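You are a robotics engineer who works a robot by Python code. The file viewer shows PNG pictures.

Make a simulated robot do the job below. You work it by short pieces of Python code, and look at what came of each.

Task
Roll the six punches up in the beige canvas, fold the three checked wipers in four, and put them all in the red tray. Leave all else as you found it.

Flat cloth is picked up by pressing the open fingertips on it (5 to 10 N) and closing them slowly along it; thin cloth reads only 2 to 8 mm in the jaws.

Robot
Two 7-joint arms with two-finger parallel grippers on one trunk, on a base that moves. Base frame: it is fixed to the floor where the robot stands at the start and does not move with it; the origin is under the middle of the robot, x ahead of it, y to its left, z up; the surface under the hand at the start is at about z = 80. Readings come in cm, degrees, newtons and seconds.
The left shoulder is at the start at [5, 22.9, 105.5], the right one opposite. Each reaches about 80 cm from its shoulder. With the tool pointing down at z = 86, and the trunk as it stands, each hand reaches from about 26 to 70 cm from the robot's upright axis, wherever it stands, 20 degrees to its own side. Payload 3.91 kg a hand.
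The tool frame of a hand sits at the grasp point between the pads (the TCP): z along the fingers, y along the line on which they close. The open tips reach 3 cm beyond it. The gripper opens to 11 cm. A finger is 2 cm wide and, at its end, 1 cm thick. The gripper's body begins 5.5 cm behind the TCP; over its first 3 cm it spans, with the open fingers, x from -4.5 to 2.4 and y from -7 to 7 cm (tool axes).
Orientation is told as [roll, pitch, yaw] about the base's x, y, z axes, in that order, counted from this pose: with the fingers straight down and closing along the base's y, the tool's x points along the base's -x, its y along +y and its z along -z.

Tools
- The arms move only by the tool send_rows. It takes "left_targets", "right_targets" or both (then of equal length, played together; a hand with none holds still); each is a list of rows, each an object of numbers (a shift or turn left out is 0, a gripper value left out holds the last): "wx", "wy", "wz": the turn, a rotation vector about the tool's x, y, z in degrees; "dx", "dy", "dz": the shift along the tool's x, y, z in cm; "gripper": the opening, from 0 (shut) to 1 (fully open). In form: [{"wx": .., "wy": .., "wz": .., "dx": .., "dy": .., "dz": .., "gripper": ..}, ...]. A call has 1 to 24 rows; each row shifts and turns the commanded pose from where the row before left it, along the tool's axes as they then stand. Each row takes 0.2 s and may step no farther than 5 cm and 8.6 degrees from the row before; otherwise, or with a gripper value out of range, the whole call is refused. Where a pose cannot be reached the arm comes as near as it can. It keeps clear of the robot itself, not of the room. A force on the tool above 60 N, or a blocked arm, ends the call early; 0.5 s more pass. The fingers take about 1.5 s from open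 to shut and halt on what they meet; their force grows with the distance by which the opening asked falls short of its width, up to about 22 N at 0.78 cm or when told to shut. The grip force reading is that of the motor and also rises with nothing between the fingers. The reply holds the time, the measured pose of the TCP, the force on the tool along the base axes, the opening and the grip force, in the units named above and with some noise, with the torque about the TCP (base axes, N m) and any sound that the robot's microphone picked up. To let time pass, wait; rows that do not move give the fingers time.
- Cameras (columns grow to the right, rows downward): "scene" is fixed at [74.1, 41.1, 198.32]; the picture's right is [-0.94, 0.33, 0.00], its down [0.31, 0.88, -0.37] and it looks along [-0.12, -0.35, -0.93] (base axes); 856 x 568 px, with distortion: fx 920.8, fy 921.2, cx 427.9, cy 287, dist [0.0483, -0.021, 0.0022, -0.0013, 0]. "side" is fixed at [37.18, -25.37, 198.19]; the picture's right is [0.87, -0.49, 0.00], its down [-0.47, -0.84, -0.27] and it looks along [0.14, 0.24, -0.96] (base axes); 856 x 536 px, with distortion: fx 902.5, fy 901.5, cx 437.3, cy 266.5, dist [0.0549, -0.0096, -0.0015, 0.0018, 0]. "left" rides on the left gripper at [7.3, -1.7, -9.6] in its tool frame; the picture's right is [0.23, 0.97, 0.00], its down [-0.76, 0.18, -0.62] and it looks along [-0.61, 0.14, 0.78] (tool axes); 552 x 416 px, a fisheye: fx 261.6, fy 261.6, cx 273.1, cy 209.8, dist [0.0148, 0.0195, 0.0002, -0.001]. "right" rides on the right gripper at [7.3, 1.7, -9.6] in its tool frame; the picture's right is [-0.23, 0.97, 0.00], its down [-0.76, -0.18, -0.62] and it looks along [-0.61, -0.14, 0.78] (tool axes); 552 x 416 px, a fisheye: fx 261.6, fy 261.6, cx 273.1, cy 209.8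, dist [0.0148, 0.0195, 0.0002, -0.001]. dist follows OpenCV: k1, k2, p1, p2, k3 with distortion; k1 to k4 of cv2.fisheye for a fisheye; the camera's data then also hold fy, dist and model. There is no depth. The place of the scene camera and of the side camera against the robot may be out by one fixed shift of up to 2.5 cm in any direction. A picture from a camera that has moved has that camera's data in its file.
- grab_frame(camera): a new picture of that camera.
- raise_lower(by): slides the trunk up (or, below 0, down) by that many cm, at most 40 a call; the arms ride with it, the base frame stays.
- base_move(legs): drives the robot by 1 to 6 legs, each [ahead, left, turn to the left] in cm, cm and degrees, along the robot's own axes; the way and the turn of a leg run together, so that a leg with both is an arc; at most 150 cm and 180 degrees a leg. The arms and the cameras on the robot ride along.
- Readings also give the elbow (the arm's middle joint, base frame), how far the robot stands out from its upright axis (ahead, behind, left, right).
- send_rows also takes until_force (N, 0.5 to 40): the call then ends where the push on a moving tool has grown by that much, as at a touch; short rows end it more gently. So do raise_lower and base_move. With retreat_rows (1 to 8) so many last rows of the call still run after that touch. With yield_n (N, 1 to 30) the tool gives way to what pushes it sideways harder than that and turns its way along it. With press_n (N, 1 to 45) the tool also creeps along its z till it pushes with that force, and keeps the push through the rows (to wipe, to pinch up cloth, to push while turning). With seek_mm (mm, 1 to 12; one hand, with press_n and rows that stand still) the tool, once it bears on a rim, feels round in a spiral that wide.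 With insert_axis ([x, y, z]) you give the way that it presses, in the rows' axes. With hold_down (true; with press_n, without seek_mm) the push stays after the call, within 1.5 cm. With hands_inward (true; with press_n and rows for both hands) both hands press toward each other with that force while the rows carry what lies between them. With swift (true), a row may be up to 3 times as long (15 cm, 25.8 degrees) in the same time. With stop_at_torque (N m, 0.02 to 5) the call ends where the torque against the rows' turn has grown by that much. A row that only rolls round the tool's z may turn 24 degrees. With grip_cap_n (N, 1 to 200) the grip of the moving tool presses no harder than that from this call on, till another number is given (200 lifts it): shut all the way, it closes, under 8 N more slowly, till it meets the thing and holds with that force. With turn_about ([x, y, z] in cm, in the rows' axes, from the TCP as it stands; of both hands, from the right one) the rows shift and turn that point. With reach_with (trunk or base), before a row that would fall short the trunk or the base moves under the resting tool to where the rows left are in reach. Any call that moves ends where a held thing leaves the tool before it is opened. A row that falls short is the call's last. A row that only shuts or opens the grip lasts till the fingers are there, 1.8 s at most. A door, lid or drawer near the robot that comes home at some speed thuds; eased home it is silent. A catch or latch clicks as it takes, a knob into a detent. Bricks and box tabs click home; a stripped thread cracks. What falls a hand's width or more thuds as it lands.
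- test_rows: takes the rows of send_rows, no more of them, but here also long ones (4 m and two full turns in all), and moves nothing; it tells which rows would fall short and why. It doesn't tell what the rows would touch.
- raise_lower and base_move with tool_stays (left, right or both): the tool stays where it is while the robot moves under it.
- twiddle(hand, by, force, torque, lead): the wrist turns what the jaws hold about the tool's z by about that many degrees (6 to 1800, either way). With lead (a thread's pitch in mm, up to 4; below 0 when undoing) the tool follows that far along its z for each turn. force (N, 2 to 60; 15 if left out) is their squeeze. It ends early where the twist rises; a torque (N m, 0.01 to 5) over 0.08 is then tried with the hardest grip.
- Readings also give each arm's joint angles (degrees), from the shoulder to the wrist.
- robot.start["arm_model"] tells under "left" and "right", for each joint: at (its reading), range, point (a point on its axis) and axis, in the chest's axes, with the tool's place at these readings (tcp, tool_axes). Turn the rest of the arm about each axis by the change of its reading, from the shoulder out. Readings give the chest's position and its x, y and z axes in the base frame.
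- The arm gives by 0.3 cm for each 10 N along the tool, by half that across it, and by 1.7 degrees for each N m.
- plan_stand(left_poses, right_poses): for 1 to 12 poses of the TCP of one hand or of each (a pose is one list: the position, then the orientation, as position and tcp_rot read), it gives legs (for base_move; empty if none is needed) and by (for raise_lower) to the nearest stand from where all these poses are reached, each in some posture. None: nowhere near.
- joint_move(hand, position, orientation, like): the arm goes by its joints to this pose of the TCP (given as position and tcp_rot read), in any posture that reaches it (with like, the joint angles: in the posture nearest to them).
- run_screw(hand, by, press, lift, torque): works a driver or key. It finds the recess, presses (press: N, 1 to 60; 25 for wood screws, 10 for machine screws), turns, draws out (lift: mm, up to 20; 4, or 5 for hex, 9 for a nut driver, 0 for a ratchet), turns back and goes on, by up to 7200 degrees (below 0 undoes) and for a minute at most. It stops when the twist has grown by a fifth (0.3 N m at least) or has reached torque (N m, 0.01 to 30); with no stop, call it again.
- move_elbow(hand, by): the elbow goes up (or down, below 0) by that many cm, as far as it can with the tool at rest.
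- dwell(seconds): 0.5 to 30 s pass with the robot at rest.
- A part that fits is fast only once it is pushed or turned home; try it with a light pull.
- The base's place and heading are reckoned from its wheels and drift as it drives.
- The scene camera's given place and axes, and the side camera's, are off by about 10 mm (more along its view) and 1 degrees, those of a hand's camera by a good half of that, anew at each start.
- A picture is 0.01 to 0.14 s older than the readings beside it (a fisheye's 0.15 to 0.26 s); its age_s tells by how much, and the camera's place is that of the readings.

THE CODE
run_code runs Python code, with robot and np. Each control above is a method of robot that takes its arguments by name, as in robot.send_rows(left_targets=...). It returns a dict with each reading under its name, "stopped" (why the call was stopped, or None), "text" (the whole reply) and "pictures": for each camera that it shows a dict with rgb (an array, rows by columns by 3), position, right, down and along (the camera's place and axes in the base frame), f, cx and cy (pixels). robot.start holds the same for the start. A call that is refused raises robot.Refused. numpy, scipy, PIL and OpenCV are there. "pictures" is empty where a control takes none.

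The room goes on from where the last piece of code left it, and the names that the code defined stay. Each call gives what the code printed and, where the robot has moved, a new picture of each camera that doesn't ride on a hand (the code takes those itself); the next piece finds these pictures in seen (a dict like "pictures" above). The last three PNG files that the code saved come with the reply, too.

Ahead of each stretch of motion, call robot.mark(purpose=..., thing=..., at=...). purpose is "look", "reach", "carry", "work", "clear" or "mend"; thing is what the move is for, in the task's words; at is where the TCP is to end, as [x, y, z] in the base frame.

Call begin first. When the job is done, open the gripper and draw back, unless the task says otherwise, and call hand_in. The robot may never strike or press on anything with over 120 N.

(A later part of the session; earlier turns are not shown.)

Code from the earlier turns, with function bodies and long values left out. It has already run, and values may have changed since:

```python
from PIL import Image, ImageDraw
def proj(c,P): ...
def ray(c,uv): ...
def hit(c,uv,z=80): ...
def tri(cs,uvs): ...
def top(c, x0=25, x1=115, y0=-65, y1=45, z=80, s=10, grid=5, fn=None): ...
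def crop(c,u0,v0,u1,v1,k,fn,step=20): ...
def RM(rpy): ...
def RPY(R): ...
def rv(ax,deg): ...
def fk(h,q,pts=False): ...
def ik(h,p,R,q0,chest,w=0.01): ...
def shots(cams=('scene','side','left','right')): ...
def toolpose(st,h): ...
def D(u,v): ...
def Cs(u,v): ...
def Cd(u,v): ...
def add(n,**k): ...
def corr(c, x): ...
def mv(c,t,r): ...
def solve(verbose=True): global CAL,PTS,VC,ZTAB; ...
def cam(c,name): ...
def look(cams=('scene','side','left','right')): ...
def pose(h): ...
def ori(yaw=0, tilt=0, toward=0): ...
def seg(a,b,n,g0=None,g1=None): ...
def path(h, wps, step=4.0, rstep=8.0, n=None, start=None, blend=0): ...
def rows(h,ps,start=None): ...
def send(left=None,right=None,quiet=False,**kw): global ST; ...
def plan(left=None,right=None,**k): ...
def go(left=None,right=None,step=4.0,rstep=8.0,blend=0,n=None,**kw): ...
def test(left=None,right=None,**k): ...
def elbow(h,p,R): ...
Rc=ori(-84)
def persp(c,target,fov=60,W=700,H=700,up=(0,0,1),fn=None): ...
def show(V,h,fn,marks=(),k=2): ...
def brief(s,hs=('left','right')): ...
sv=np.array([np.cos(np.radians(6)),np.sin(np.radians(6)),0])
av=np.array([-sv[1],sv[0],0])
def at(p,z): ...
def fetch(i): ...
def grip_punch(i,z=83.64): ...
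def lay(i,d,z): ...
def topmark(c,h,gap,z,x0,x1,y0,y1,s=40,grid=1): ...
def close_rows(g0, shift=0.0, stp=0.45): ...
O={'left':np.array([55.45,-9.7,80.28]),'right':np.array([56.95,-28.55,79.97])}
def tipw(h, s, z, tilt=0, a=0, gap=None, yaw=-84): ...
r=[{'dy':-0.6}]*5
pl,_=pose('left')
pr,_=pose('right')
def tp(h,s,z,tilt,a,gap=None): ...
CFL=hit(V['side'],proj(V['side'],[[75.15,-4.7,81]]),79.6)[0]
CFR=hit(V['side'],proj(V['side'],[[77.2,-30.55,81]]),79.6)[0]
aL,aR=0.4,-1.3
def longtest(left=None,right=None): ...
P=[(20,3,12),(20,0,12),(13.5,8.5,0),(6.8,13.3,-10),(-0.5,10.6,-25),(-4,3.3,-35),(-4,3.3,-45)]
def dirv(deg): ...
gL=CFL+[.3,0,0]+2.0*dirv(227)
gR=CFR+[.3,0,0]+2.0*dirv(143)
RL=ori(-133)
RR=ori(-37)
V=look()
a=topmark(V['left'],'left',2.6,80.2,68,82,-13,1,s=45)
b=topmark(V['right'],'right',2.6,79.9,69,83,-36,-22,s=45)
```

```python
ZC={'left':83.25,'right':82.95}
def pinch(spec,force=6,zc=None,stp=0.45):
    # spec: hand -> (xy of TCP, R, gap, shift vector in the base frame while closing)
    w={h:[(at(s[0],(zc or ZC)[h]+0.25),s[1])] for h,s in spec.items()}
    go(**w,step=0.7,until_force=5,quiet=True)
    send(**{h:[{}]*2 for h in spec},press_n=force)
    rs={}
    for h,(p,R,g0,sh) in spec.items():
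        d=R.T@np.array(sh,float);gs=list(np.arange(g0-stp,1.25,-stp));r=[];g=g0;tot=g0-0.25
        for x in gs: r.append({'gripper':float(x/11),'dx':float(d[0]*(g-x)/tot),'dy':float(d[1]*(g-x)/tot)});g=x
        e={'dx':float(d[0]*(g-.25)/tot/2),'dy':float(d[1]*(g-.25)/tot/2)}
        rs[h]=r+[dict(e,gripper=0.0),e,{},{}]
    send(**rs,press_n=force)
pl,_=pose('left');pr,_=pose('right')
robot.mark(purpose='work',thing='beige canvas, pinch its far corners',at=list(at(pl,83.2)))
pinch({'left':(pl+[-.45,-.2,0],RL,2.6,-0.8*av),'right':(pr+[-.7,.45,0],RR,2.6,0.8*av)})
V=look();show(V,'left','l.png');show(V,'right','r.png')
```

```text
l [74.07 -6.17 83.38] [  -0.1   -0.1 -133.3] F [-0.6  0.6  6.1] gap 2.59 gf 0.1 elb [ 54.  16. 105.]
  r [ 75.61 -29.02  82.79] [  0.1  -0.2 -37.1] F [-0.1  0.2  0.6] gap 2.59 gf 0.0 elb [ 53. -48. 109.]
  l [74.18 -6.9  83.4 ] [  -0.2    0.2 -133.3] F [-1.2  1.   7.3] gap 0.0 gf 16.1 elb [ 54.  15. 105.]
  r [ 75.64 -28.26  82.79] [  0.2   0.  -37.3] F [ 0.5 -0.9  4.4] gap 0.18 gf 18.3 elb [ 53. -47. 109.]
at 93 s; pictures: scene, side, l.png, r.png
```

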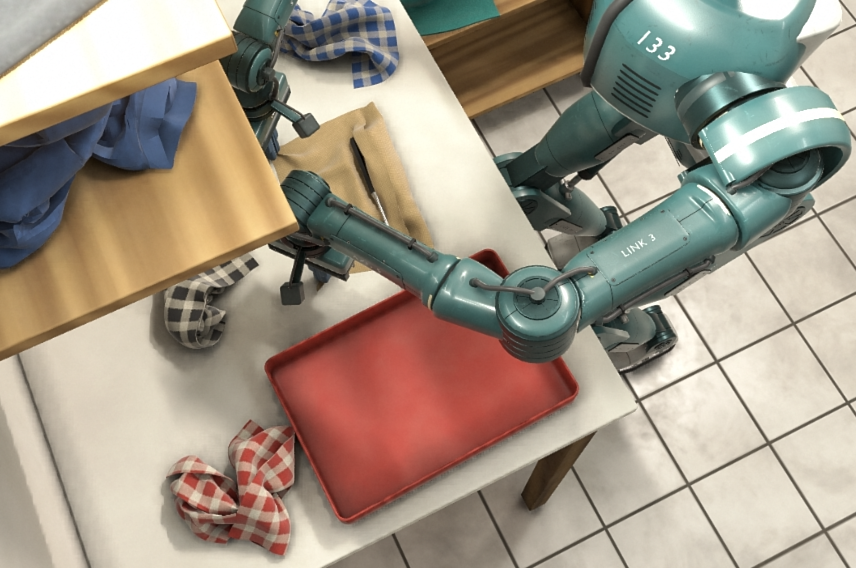

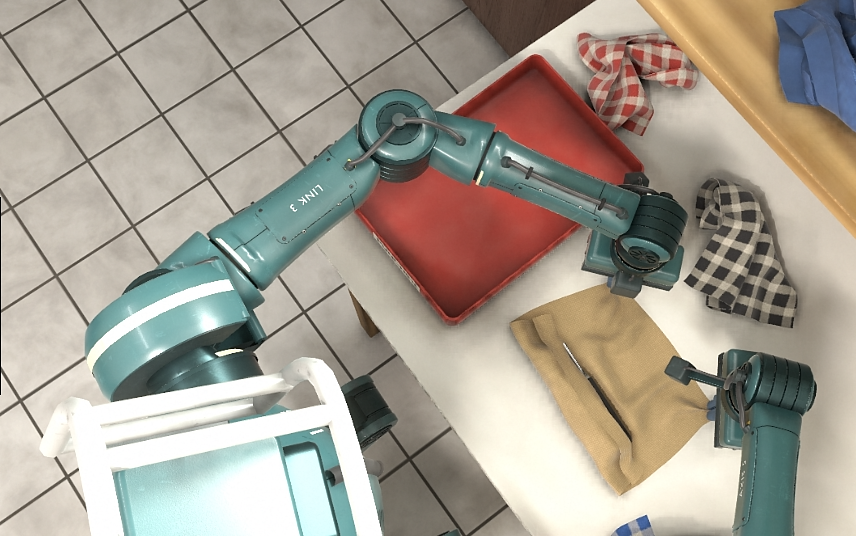

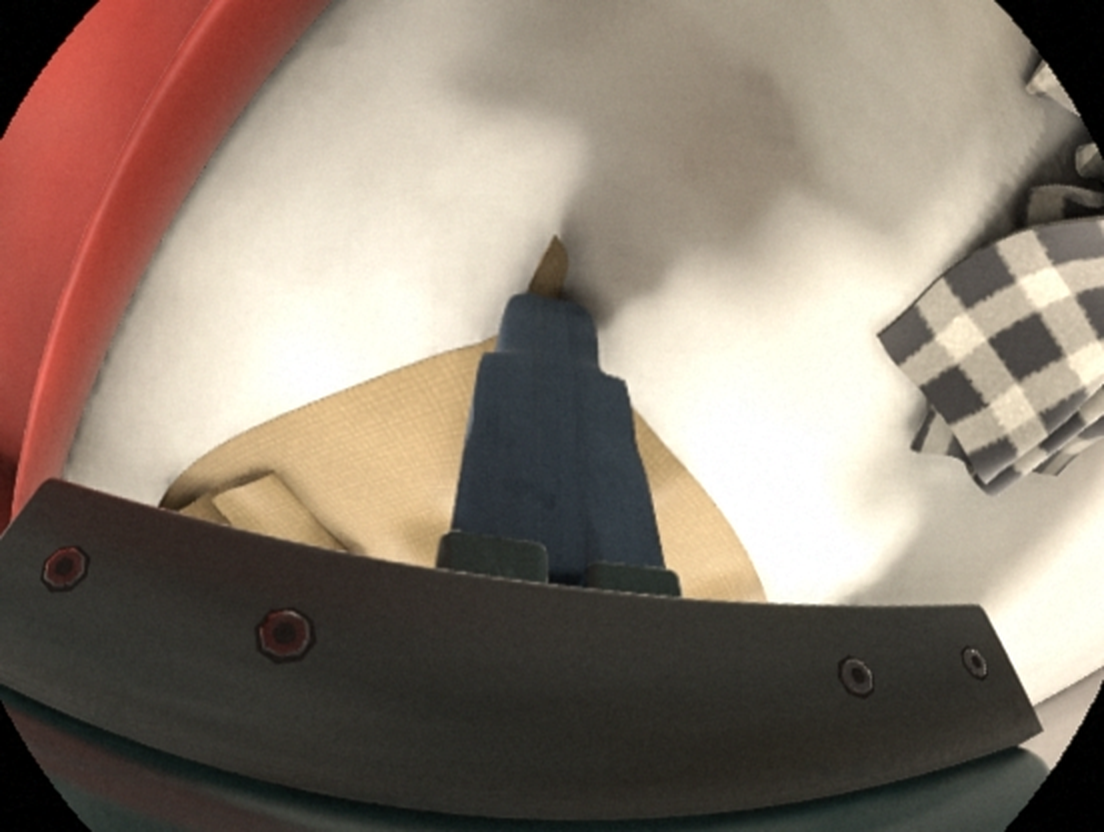

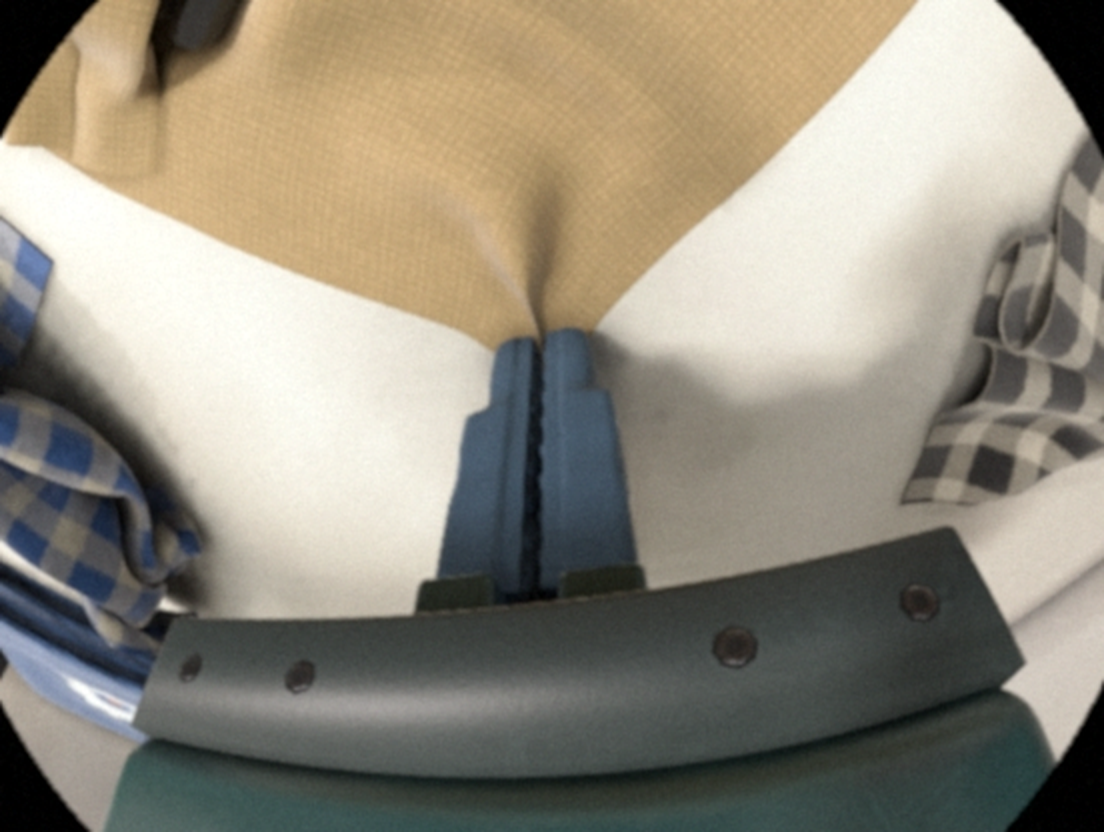

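```python
O={'left':np.array([55.45,-9.7,80.3]),'right':np.array([56.95,-28.55,79.9])}
SA={h:((pose(h)[0]-O[h])@sv,(pose(h)[0]-O[h])@av) for h in O};print(SA)
def tw(h,s,z,yaw,tilt=0,da=0,gap=None): return tipw(h,s,z,tilt,SA[h][1]+da,gap,yaw=yaw)
robot.mark(purpose='work',thing='wind the beige canvas round the punches',at=list(tw('left',-3.5,3,-60)[0]))
go(left=[tw('left',18.6,1.2,-133),tw('left',17.5,3.2,-128)],right=[tw('right',18.3,1.2,-37),tw('right',17.3,3.2,-42)],step=1.0)
V=look();show(V,'left','l.png');show(V,'right','r.png')
```

```text
{'left': (np.float64(18.920074797397195), np.float64(0.8268431900280142)), 'right': (np.float64(18.617927478780643), np.float64(-1.6652256288156448))}
  l [72.78 -7.07 86.11] [   0.1   -0.1 -127.9] F [0.1 0.  0. ] gap 0.0 gf 15.2 elb [ 54.  16. 106.]
  r [ 74.29 -28.35  85.7 ] [ -0.2  -0.1 -41.9] F [ 0.4  0.2 -0.1] gap 0.18 gf 18.1 elb [ 53. -48. 110.]
at 94 s; pictures: scene, side, l.png, r.png
```

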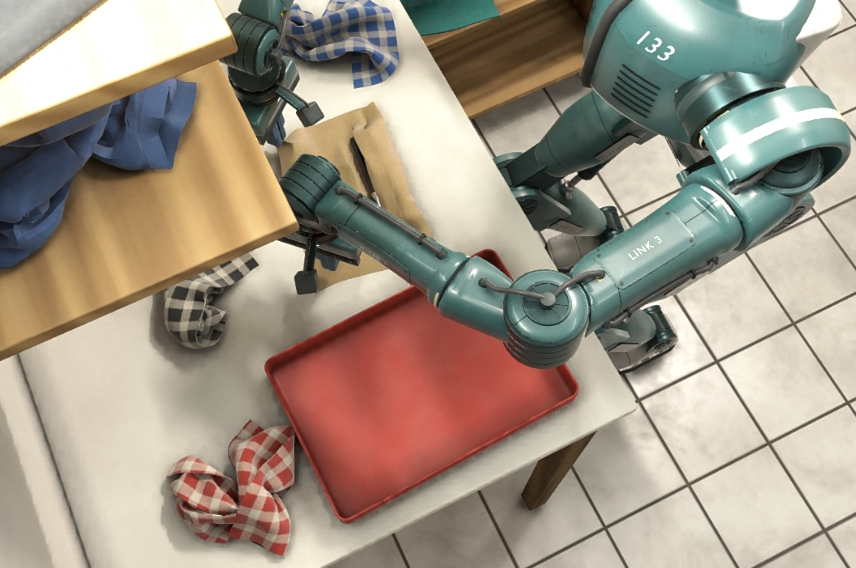

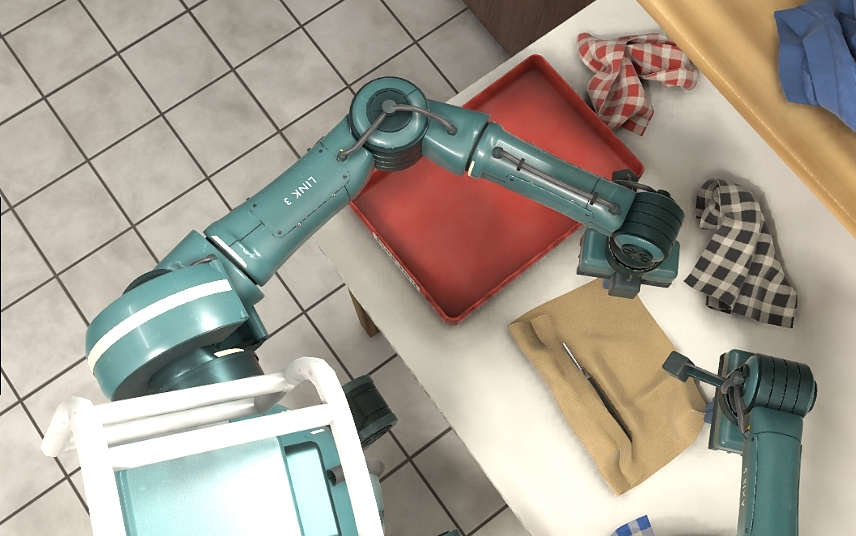

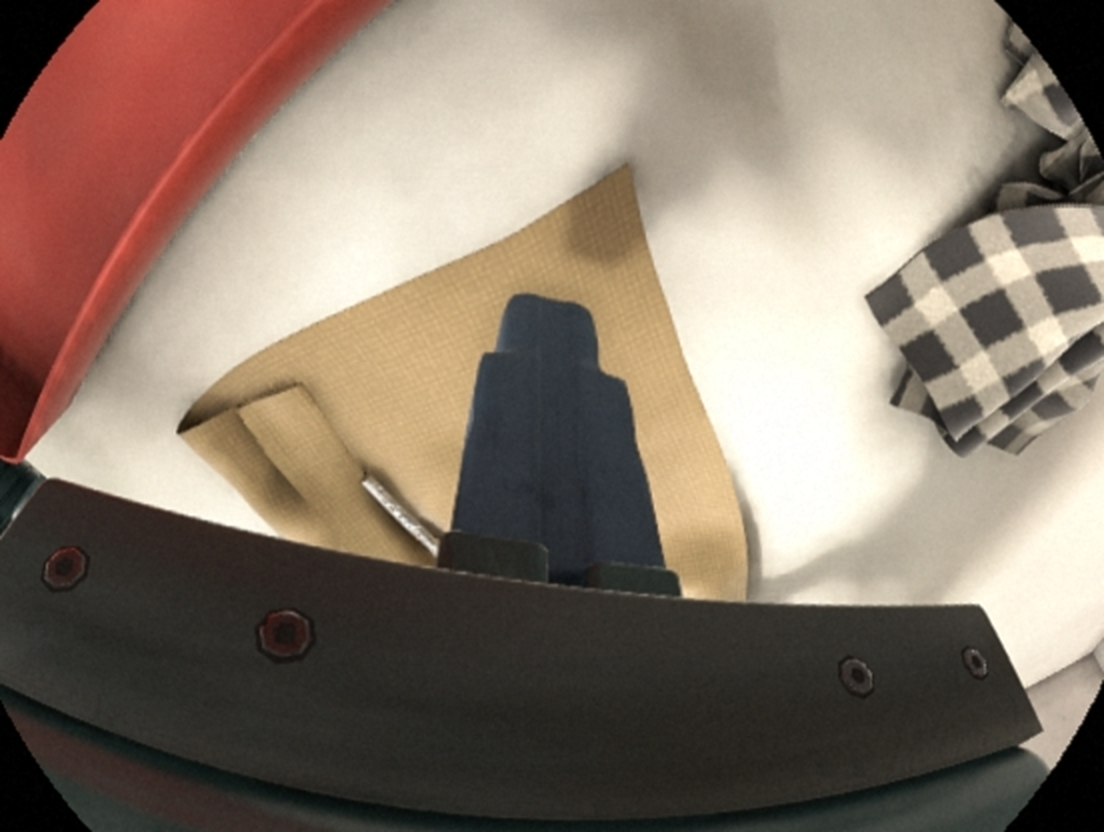

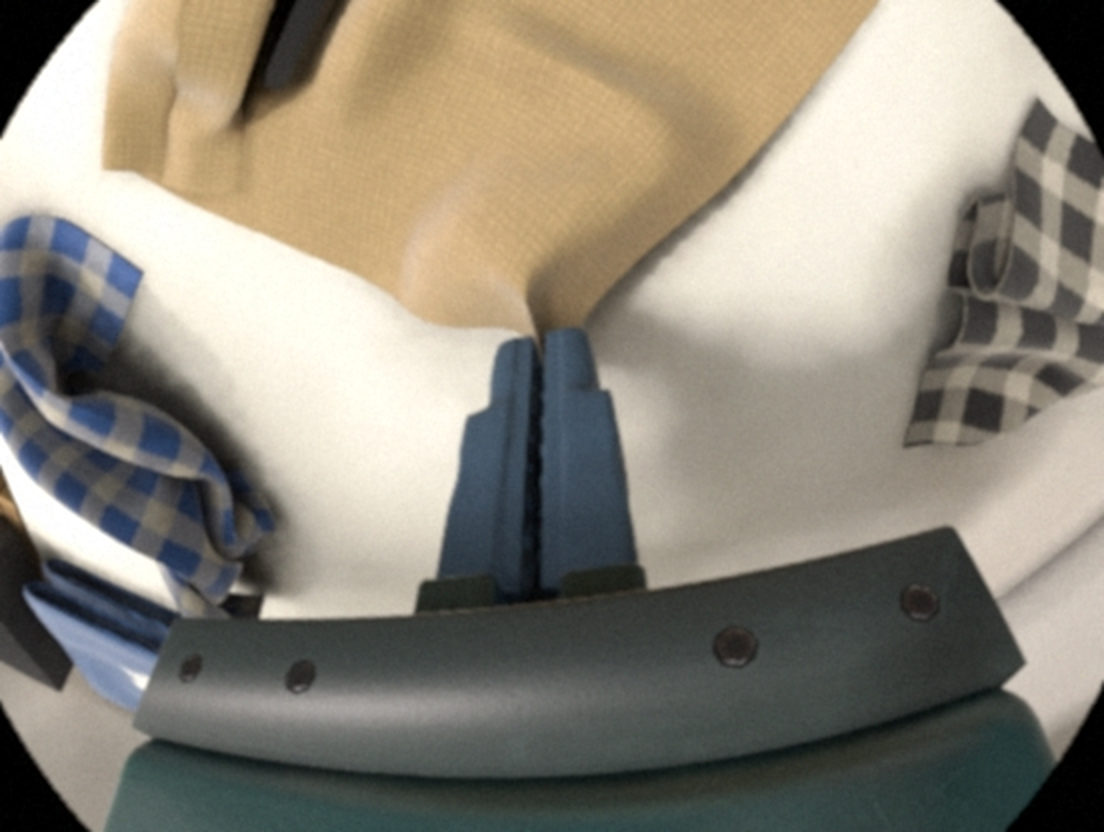

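```python
c=hit(V['left'],[D(629,163),D(500,243),D(680,345)],80.3);print(c)
b=(c[1]-c[0])/np.linalg.norm(c[1]-c[0])+(c[2]-c[0])/np.linalg.norm(c[2]-c[0]);ang=np.degrees(np.arctan2(b[1],b[0]));print(ang)
gL=c[0]+3.3*dirv(ang);RL=ori(ang)
robot.mark(purpose='mend',thing='far left corner of the beige canvas',at=list(at(gL,83.3)))
go(left=[(at(gL,85),RL,3.4)],step=1.0,n=4)
V=look(('left',));Image.fromarray(topmark(V['left'],'left',3.4,80.3,68,82,-14,0,s=45)).save('a.png')
ZC['left']=83.35
pinch({'left':(gL,RL,3.4,-1.0*av)},force=7)
V=look();show(V,'left','l.png')
```

```text
[[ 76.19  -4.92  80.3 ]
 [ 72.17  -5.55  80.3 ]
 [ 75.71 -10.74  80.3 ]]
-132.9104006763975
  l [73.92 -7.26 84.98] [  -0.1   -0.2 -132.8] F [ 0.  -0.1  0.3] gap 3.4 gf 0.0 elb [ 54.  15. 106.]
  l [73.94 -7.43 83.39] [   0.2    0.5 -132.8] F [-0.5  0.5  7.7] gap 3.4 gf 0.2 elb [ 54.  15. 105.]
  l [74.11 -8.34 83.4 ] [   0.3    0.5 -132.7] F [-0.3  1.3  7.7] gap 0.18 gf 22.0 elb [ 54.  14. 105.]
at 99 s; pictures: scene, side, a.png, l.png
```

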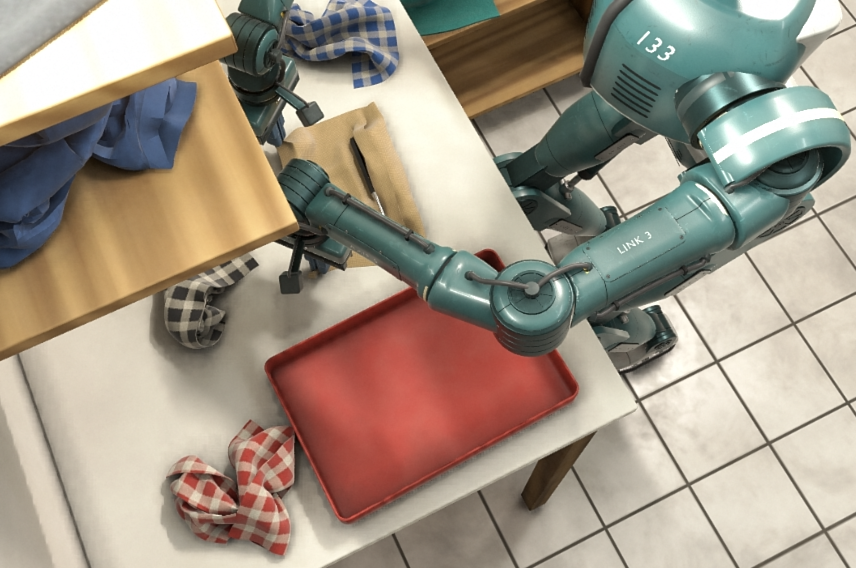

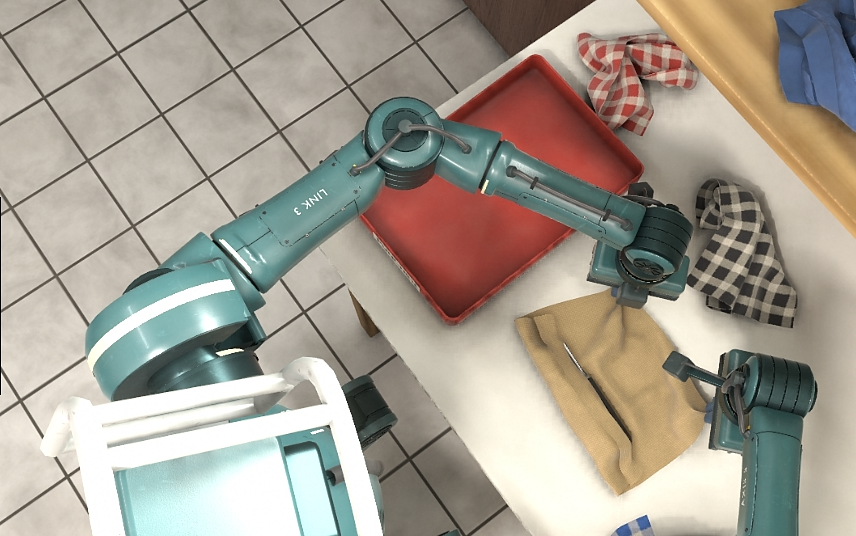

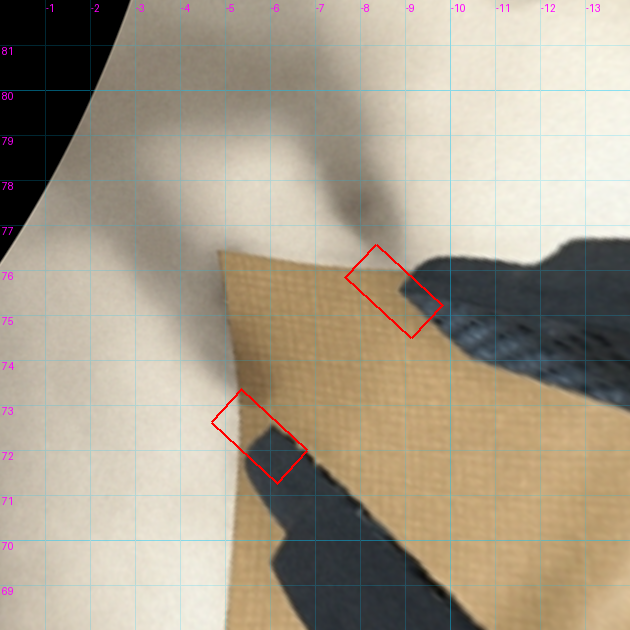

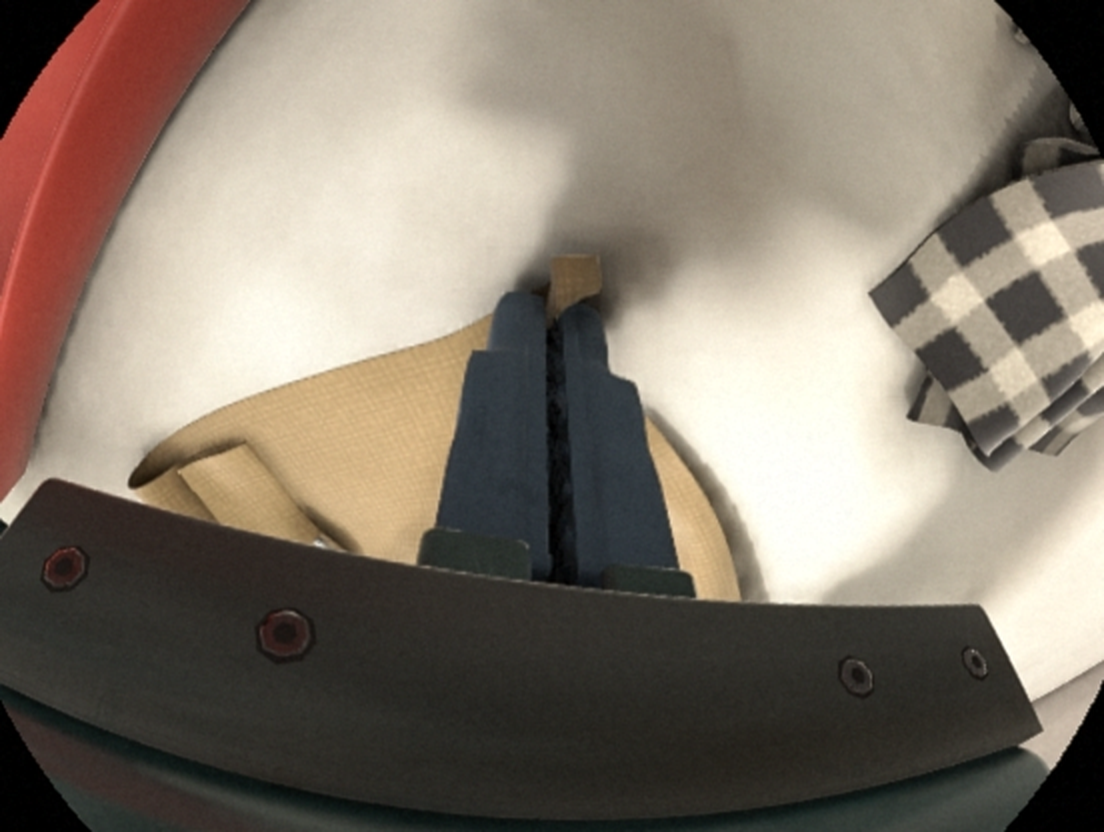

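```python
SA={'left':(0,-0.3),'right':(0,-1.7)}
P=[(14,7.4,.2,0),(10.5,9.9,.35,0),(8.0,11.1,.5,-3),(6.8,12.0,.55,-5)]
P2=[(3.0,11.1,.7,-9),(-0.2,8.6,.85,-13),(-1.8,5.8,.95,-17),(-2.5,3.2,1,-20)]
def both(P): return dict(left=[tw('left',s,z,-133+75*u,t) for s,z,u,t in P],right=[tw('right',s,z,-37-75*u,t) for s,z,u,t in P])
longtest(**both(P+P2))
go(left=[tw('left',18.3,1.5,-133),tw('left',17.3,3.4,-128)],step=1.2,quiet=True)
go(**both(P),step=1.5,rstep=6)
V=look();show(V,'left','l.png');show(V,'right','r.png')
```

```text
every row is in reach
  l [62.07 -9.46 95.32] [  4.7   0.4 -91.4] F [ 0.2 -2.1 -0.2] gap 0.18 gf 21.2 elb [ 52.  19. 112.]
  r [ 63.59 -29.53  94.82] [  4.8  -0.4 -78.5] F [-0.2  2.2 -0.4] gap 0.18 gf 18.2 elb [ 47. -55. 117.]
at 102 s; pictures: scene, side, l.png, r.png
```

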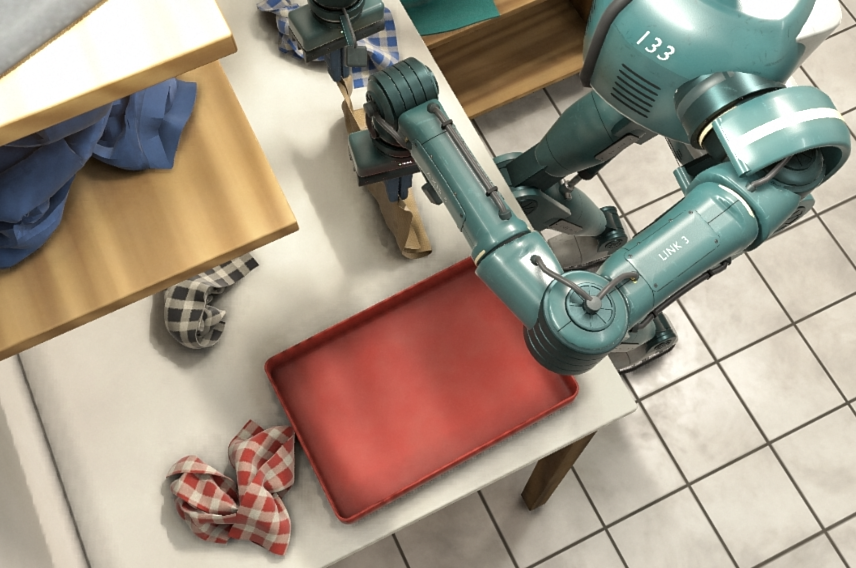

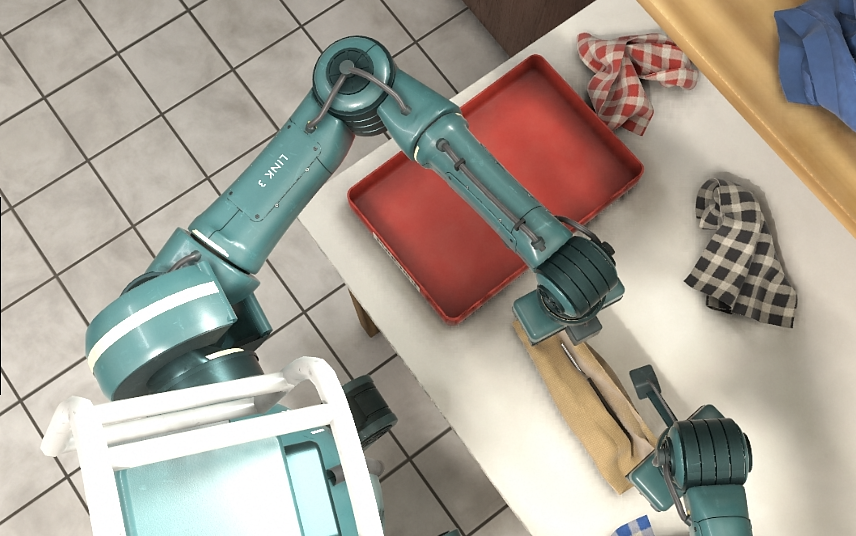

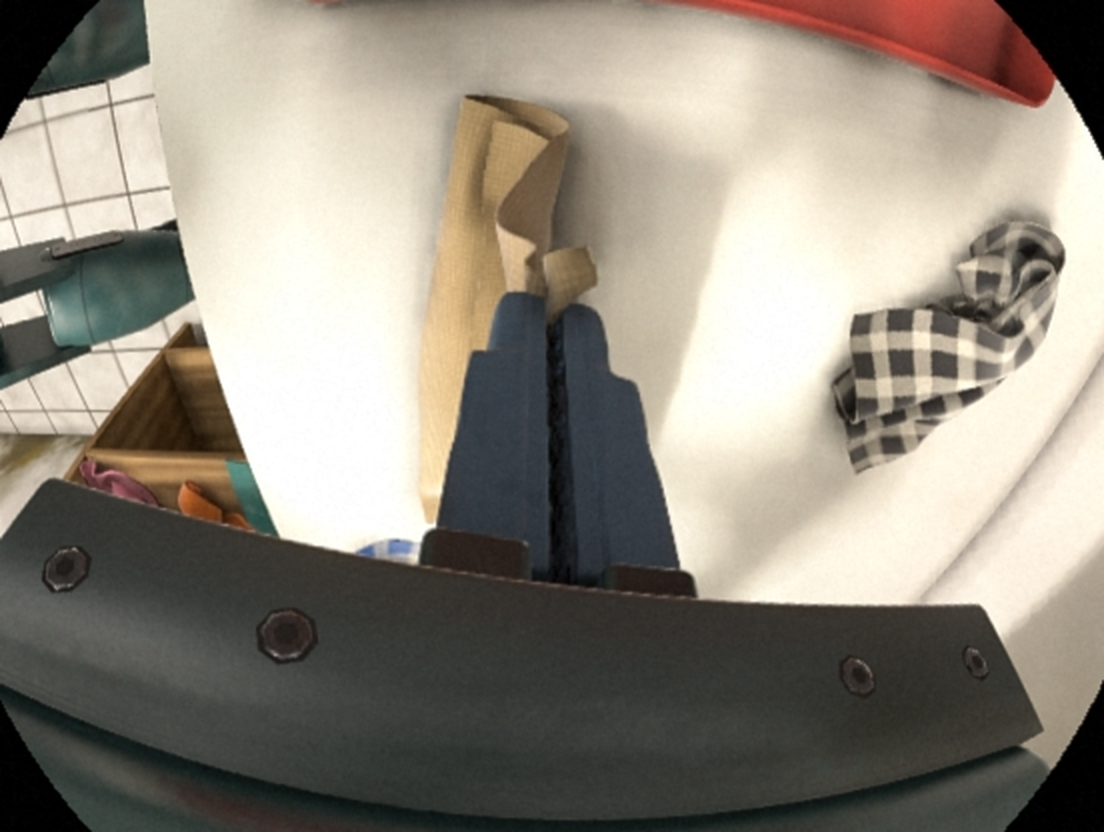

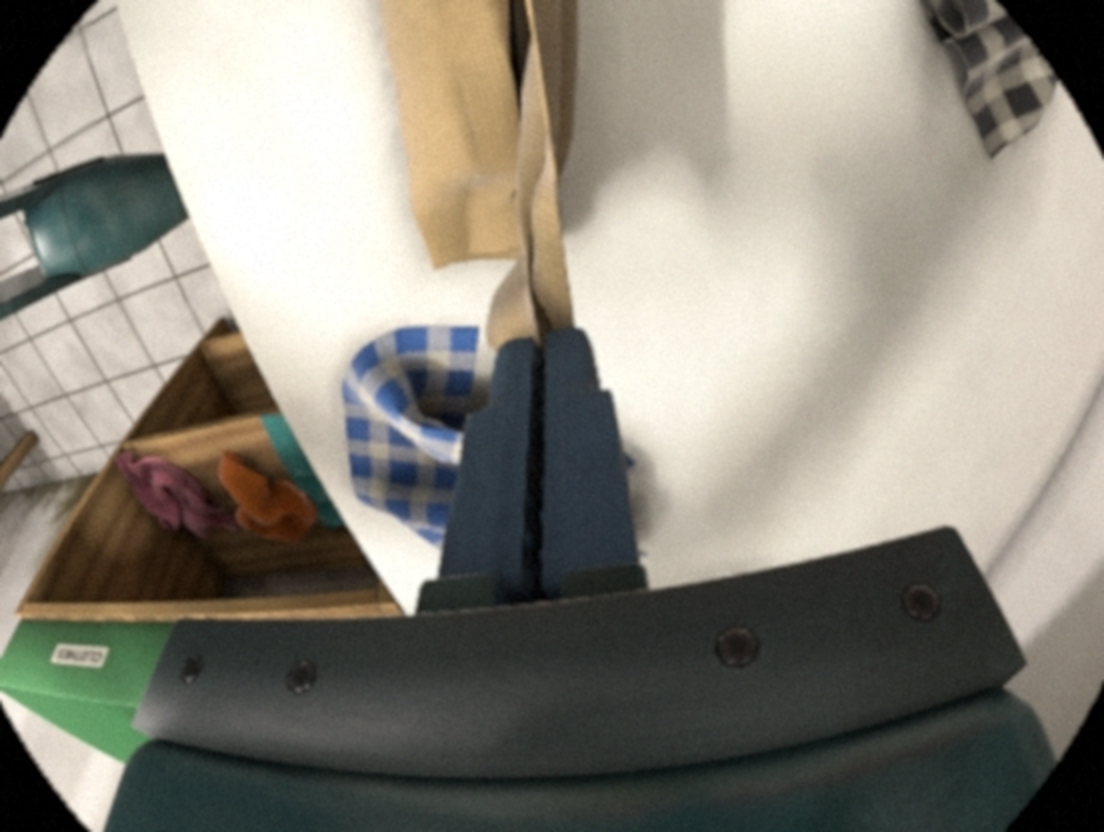

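```python
a=top(V['side'],x0=54,x1=70,y0=-34,y1=-2,z=81.0,s=35,grid=1)
SA={'left':(0,-0.5),'right':(0,-1.5)}
go(**both([(5.8,13.6,.6,-6)]),step=0.6)
V=look()
b=top(V['side'],x0=54,x1=70,y0=-34,y1=-2,z=81.0,s=35,grid=1)
Image.fromarray(np.vstack([a,b])).save('a.png');show(V,'left','l.png');show(V,'right','r.png')
```

```text
l [60.95 -9.58 96.85] [  6.    0.6 -87.9] F [ 0.3 -1.8 -0.3] gap 0.18 gf 22.0 elb [ 52.  19. 113.]
  r [ 62.54 -29.44  96.52] [  6.   -0.2 -81.7] F [-0.2  1.8 -0.7] gap 0.18 gf 18.7 elb [ 46. -56. 118.]
at 104 s; pictures: scene, side, a.png, l.png, r.png
```

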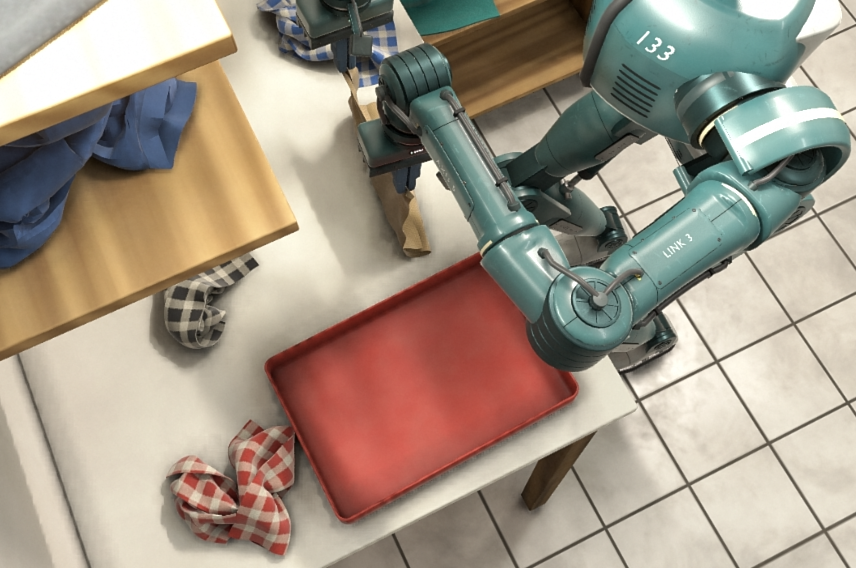

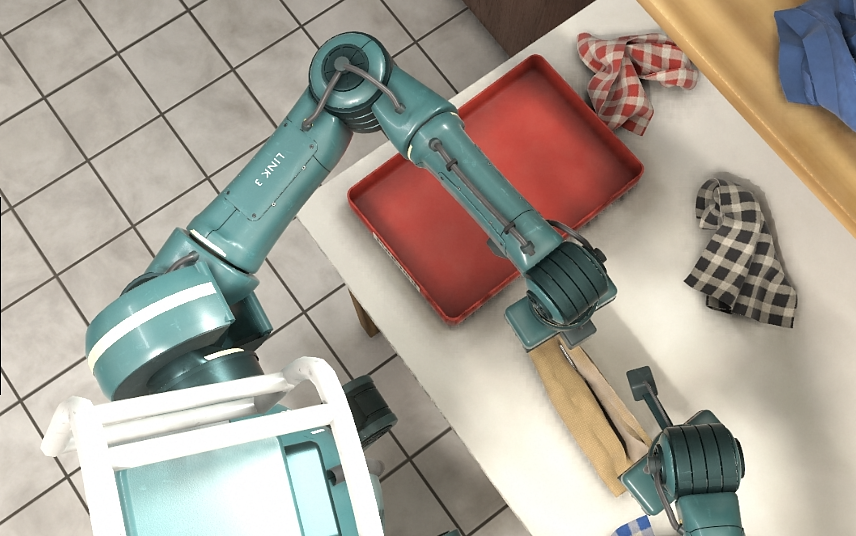

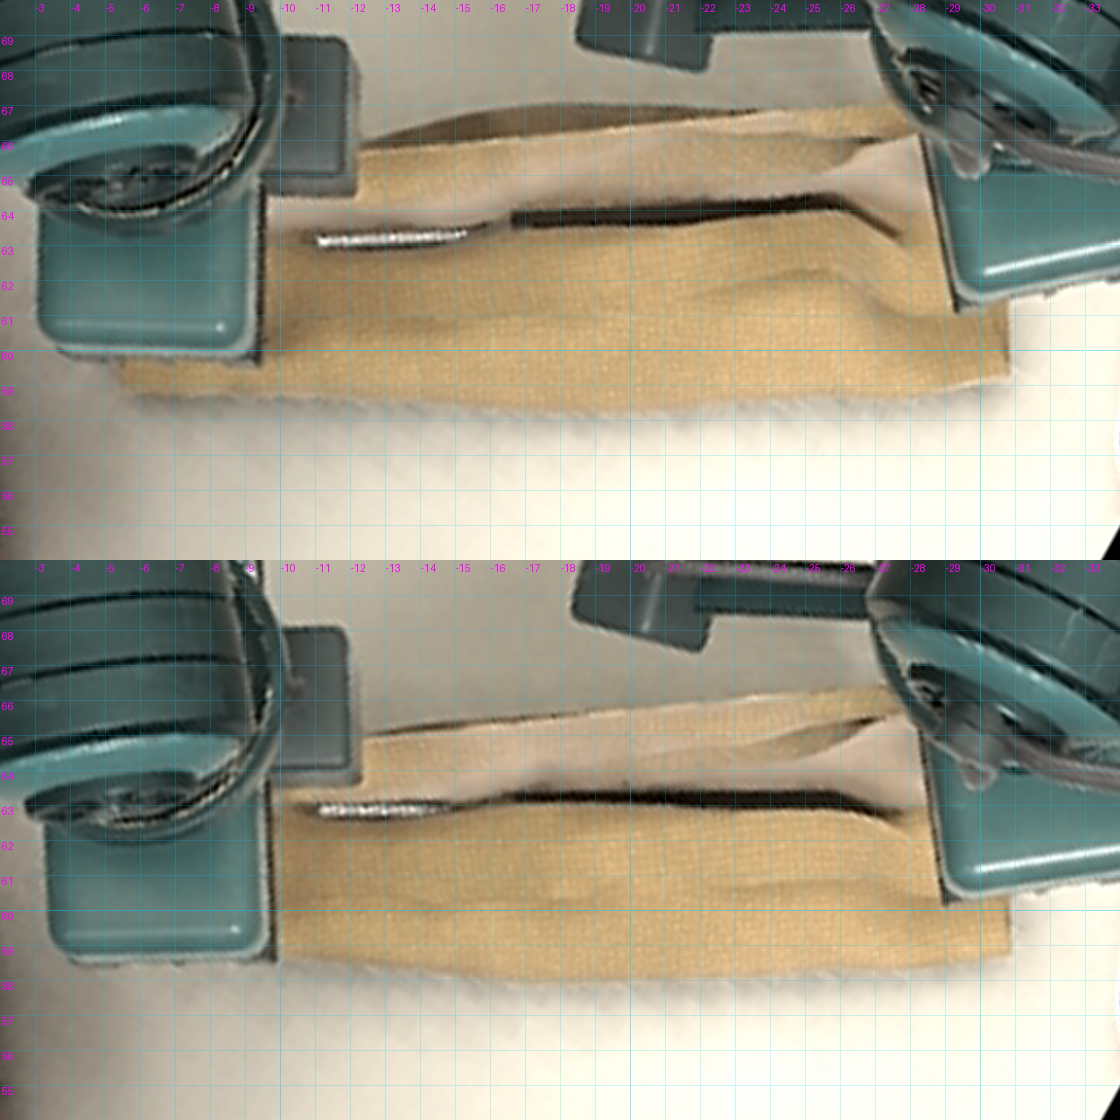

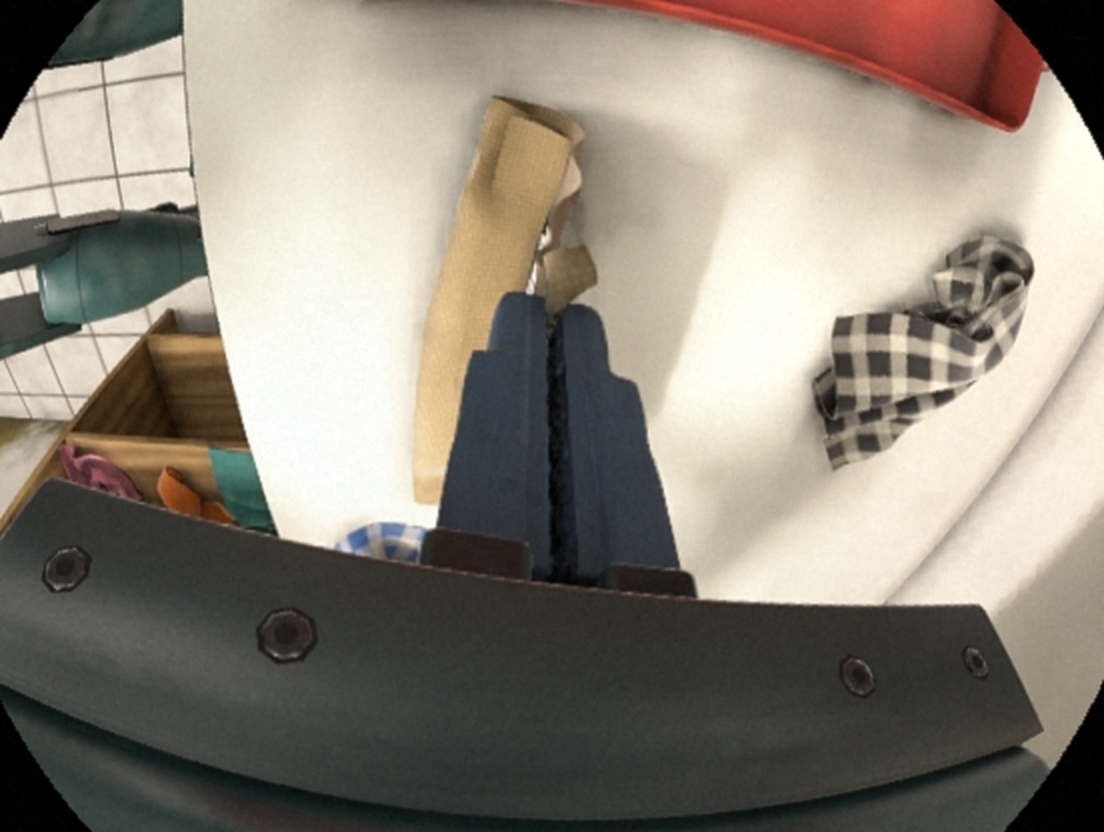

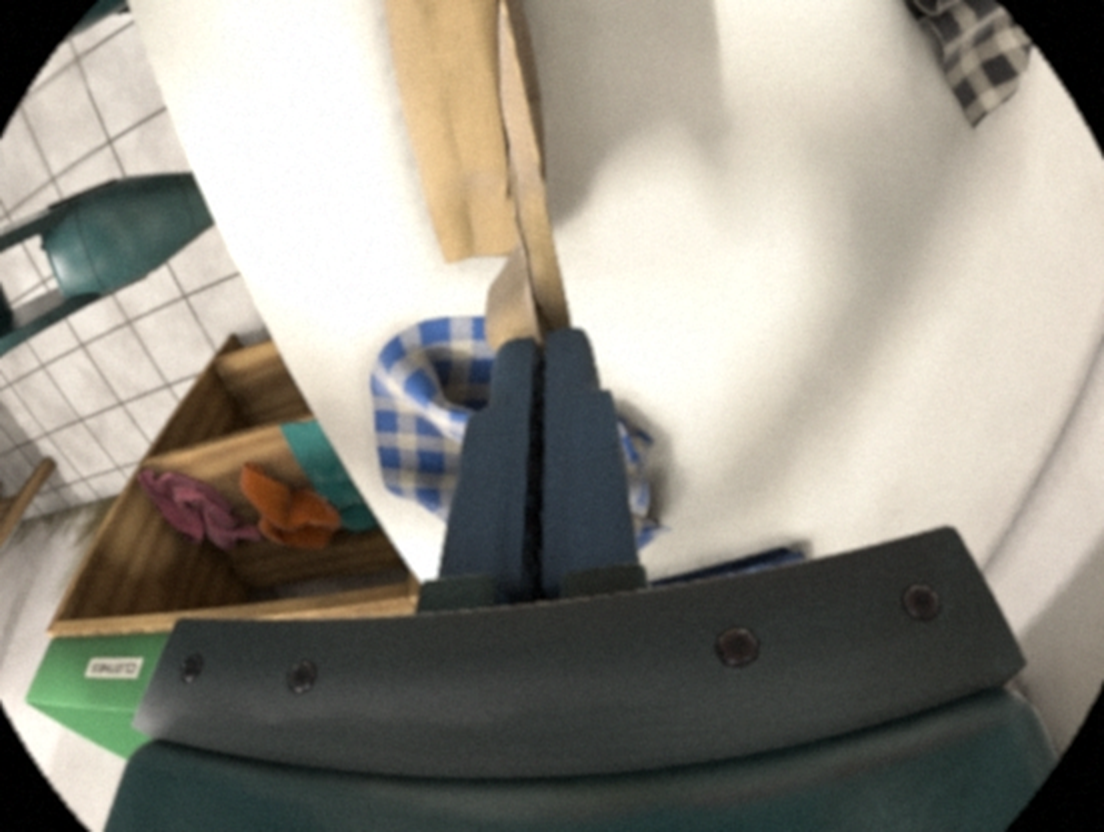

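```python
SA={'left':(0,-0.65),'right':(0,-1.35)}
P2=[(2.15,12.5,.7,-9),(-1.6,9.6,.8,-12),(-3.5,6.3,.87,-14),(-4.2,3.2,.9,-15)]
longtest(**both(P2))
go(**both(P2),step=1.3,rstep=6)
V=look()
top(V['side'],x0=48,x1=70,y0=-36,y1=0,z=81.0,s=32,grid=1,fn='a.png');show(V,'left','l.png');show(V,'right','r.png')
```

```text
every row is in reach
  l [ 50.52 -10.91  86.42] [ 14.2  -5.  -66.4] F [ 0.7 -2.4  0.4] gap 0.18 gf 21.9 elb [ 53.  17. 110.]
  r [ 52.12 -30.38  85.98] [  14.2    5.4 -104. ] F [-0.4  2.5 -0.3] gap 0.18 gf 18.4 elb [ 45. -59. 114.]
at 107 s; pictures: scene, side, a.png, l.png, r.png
```

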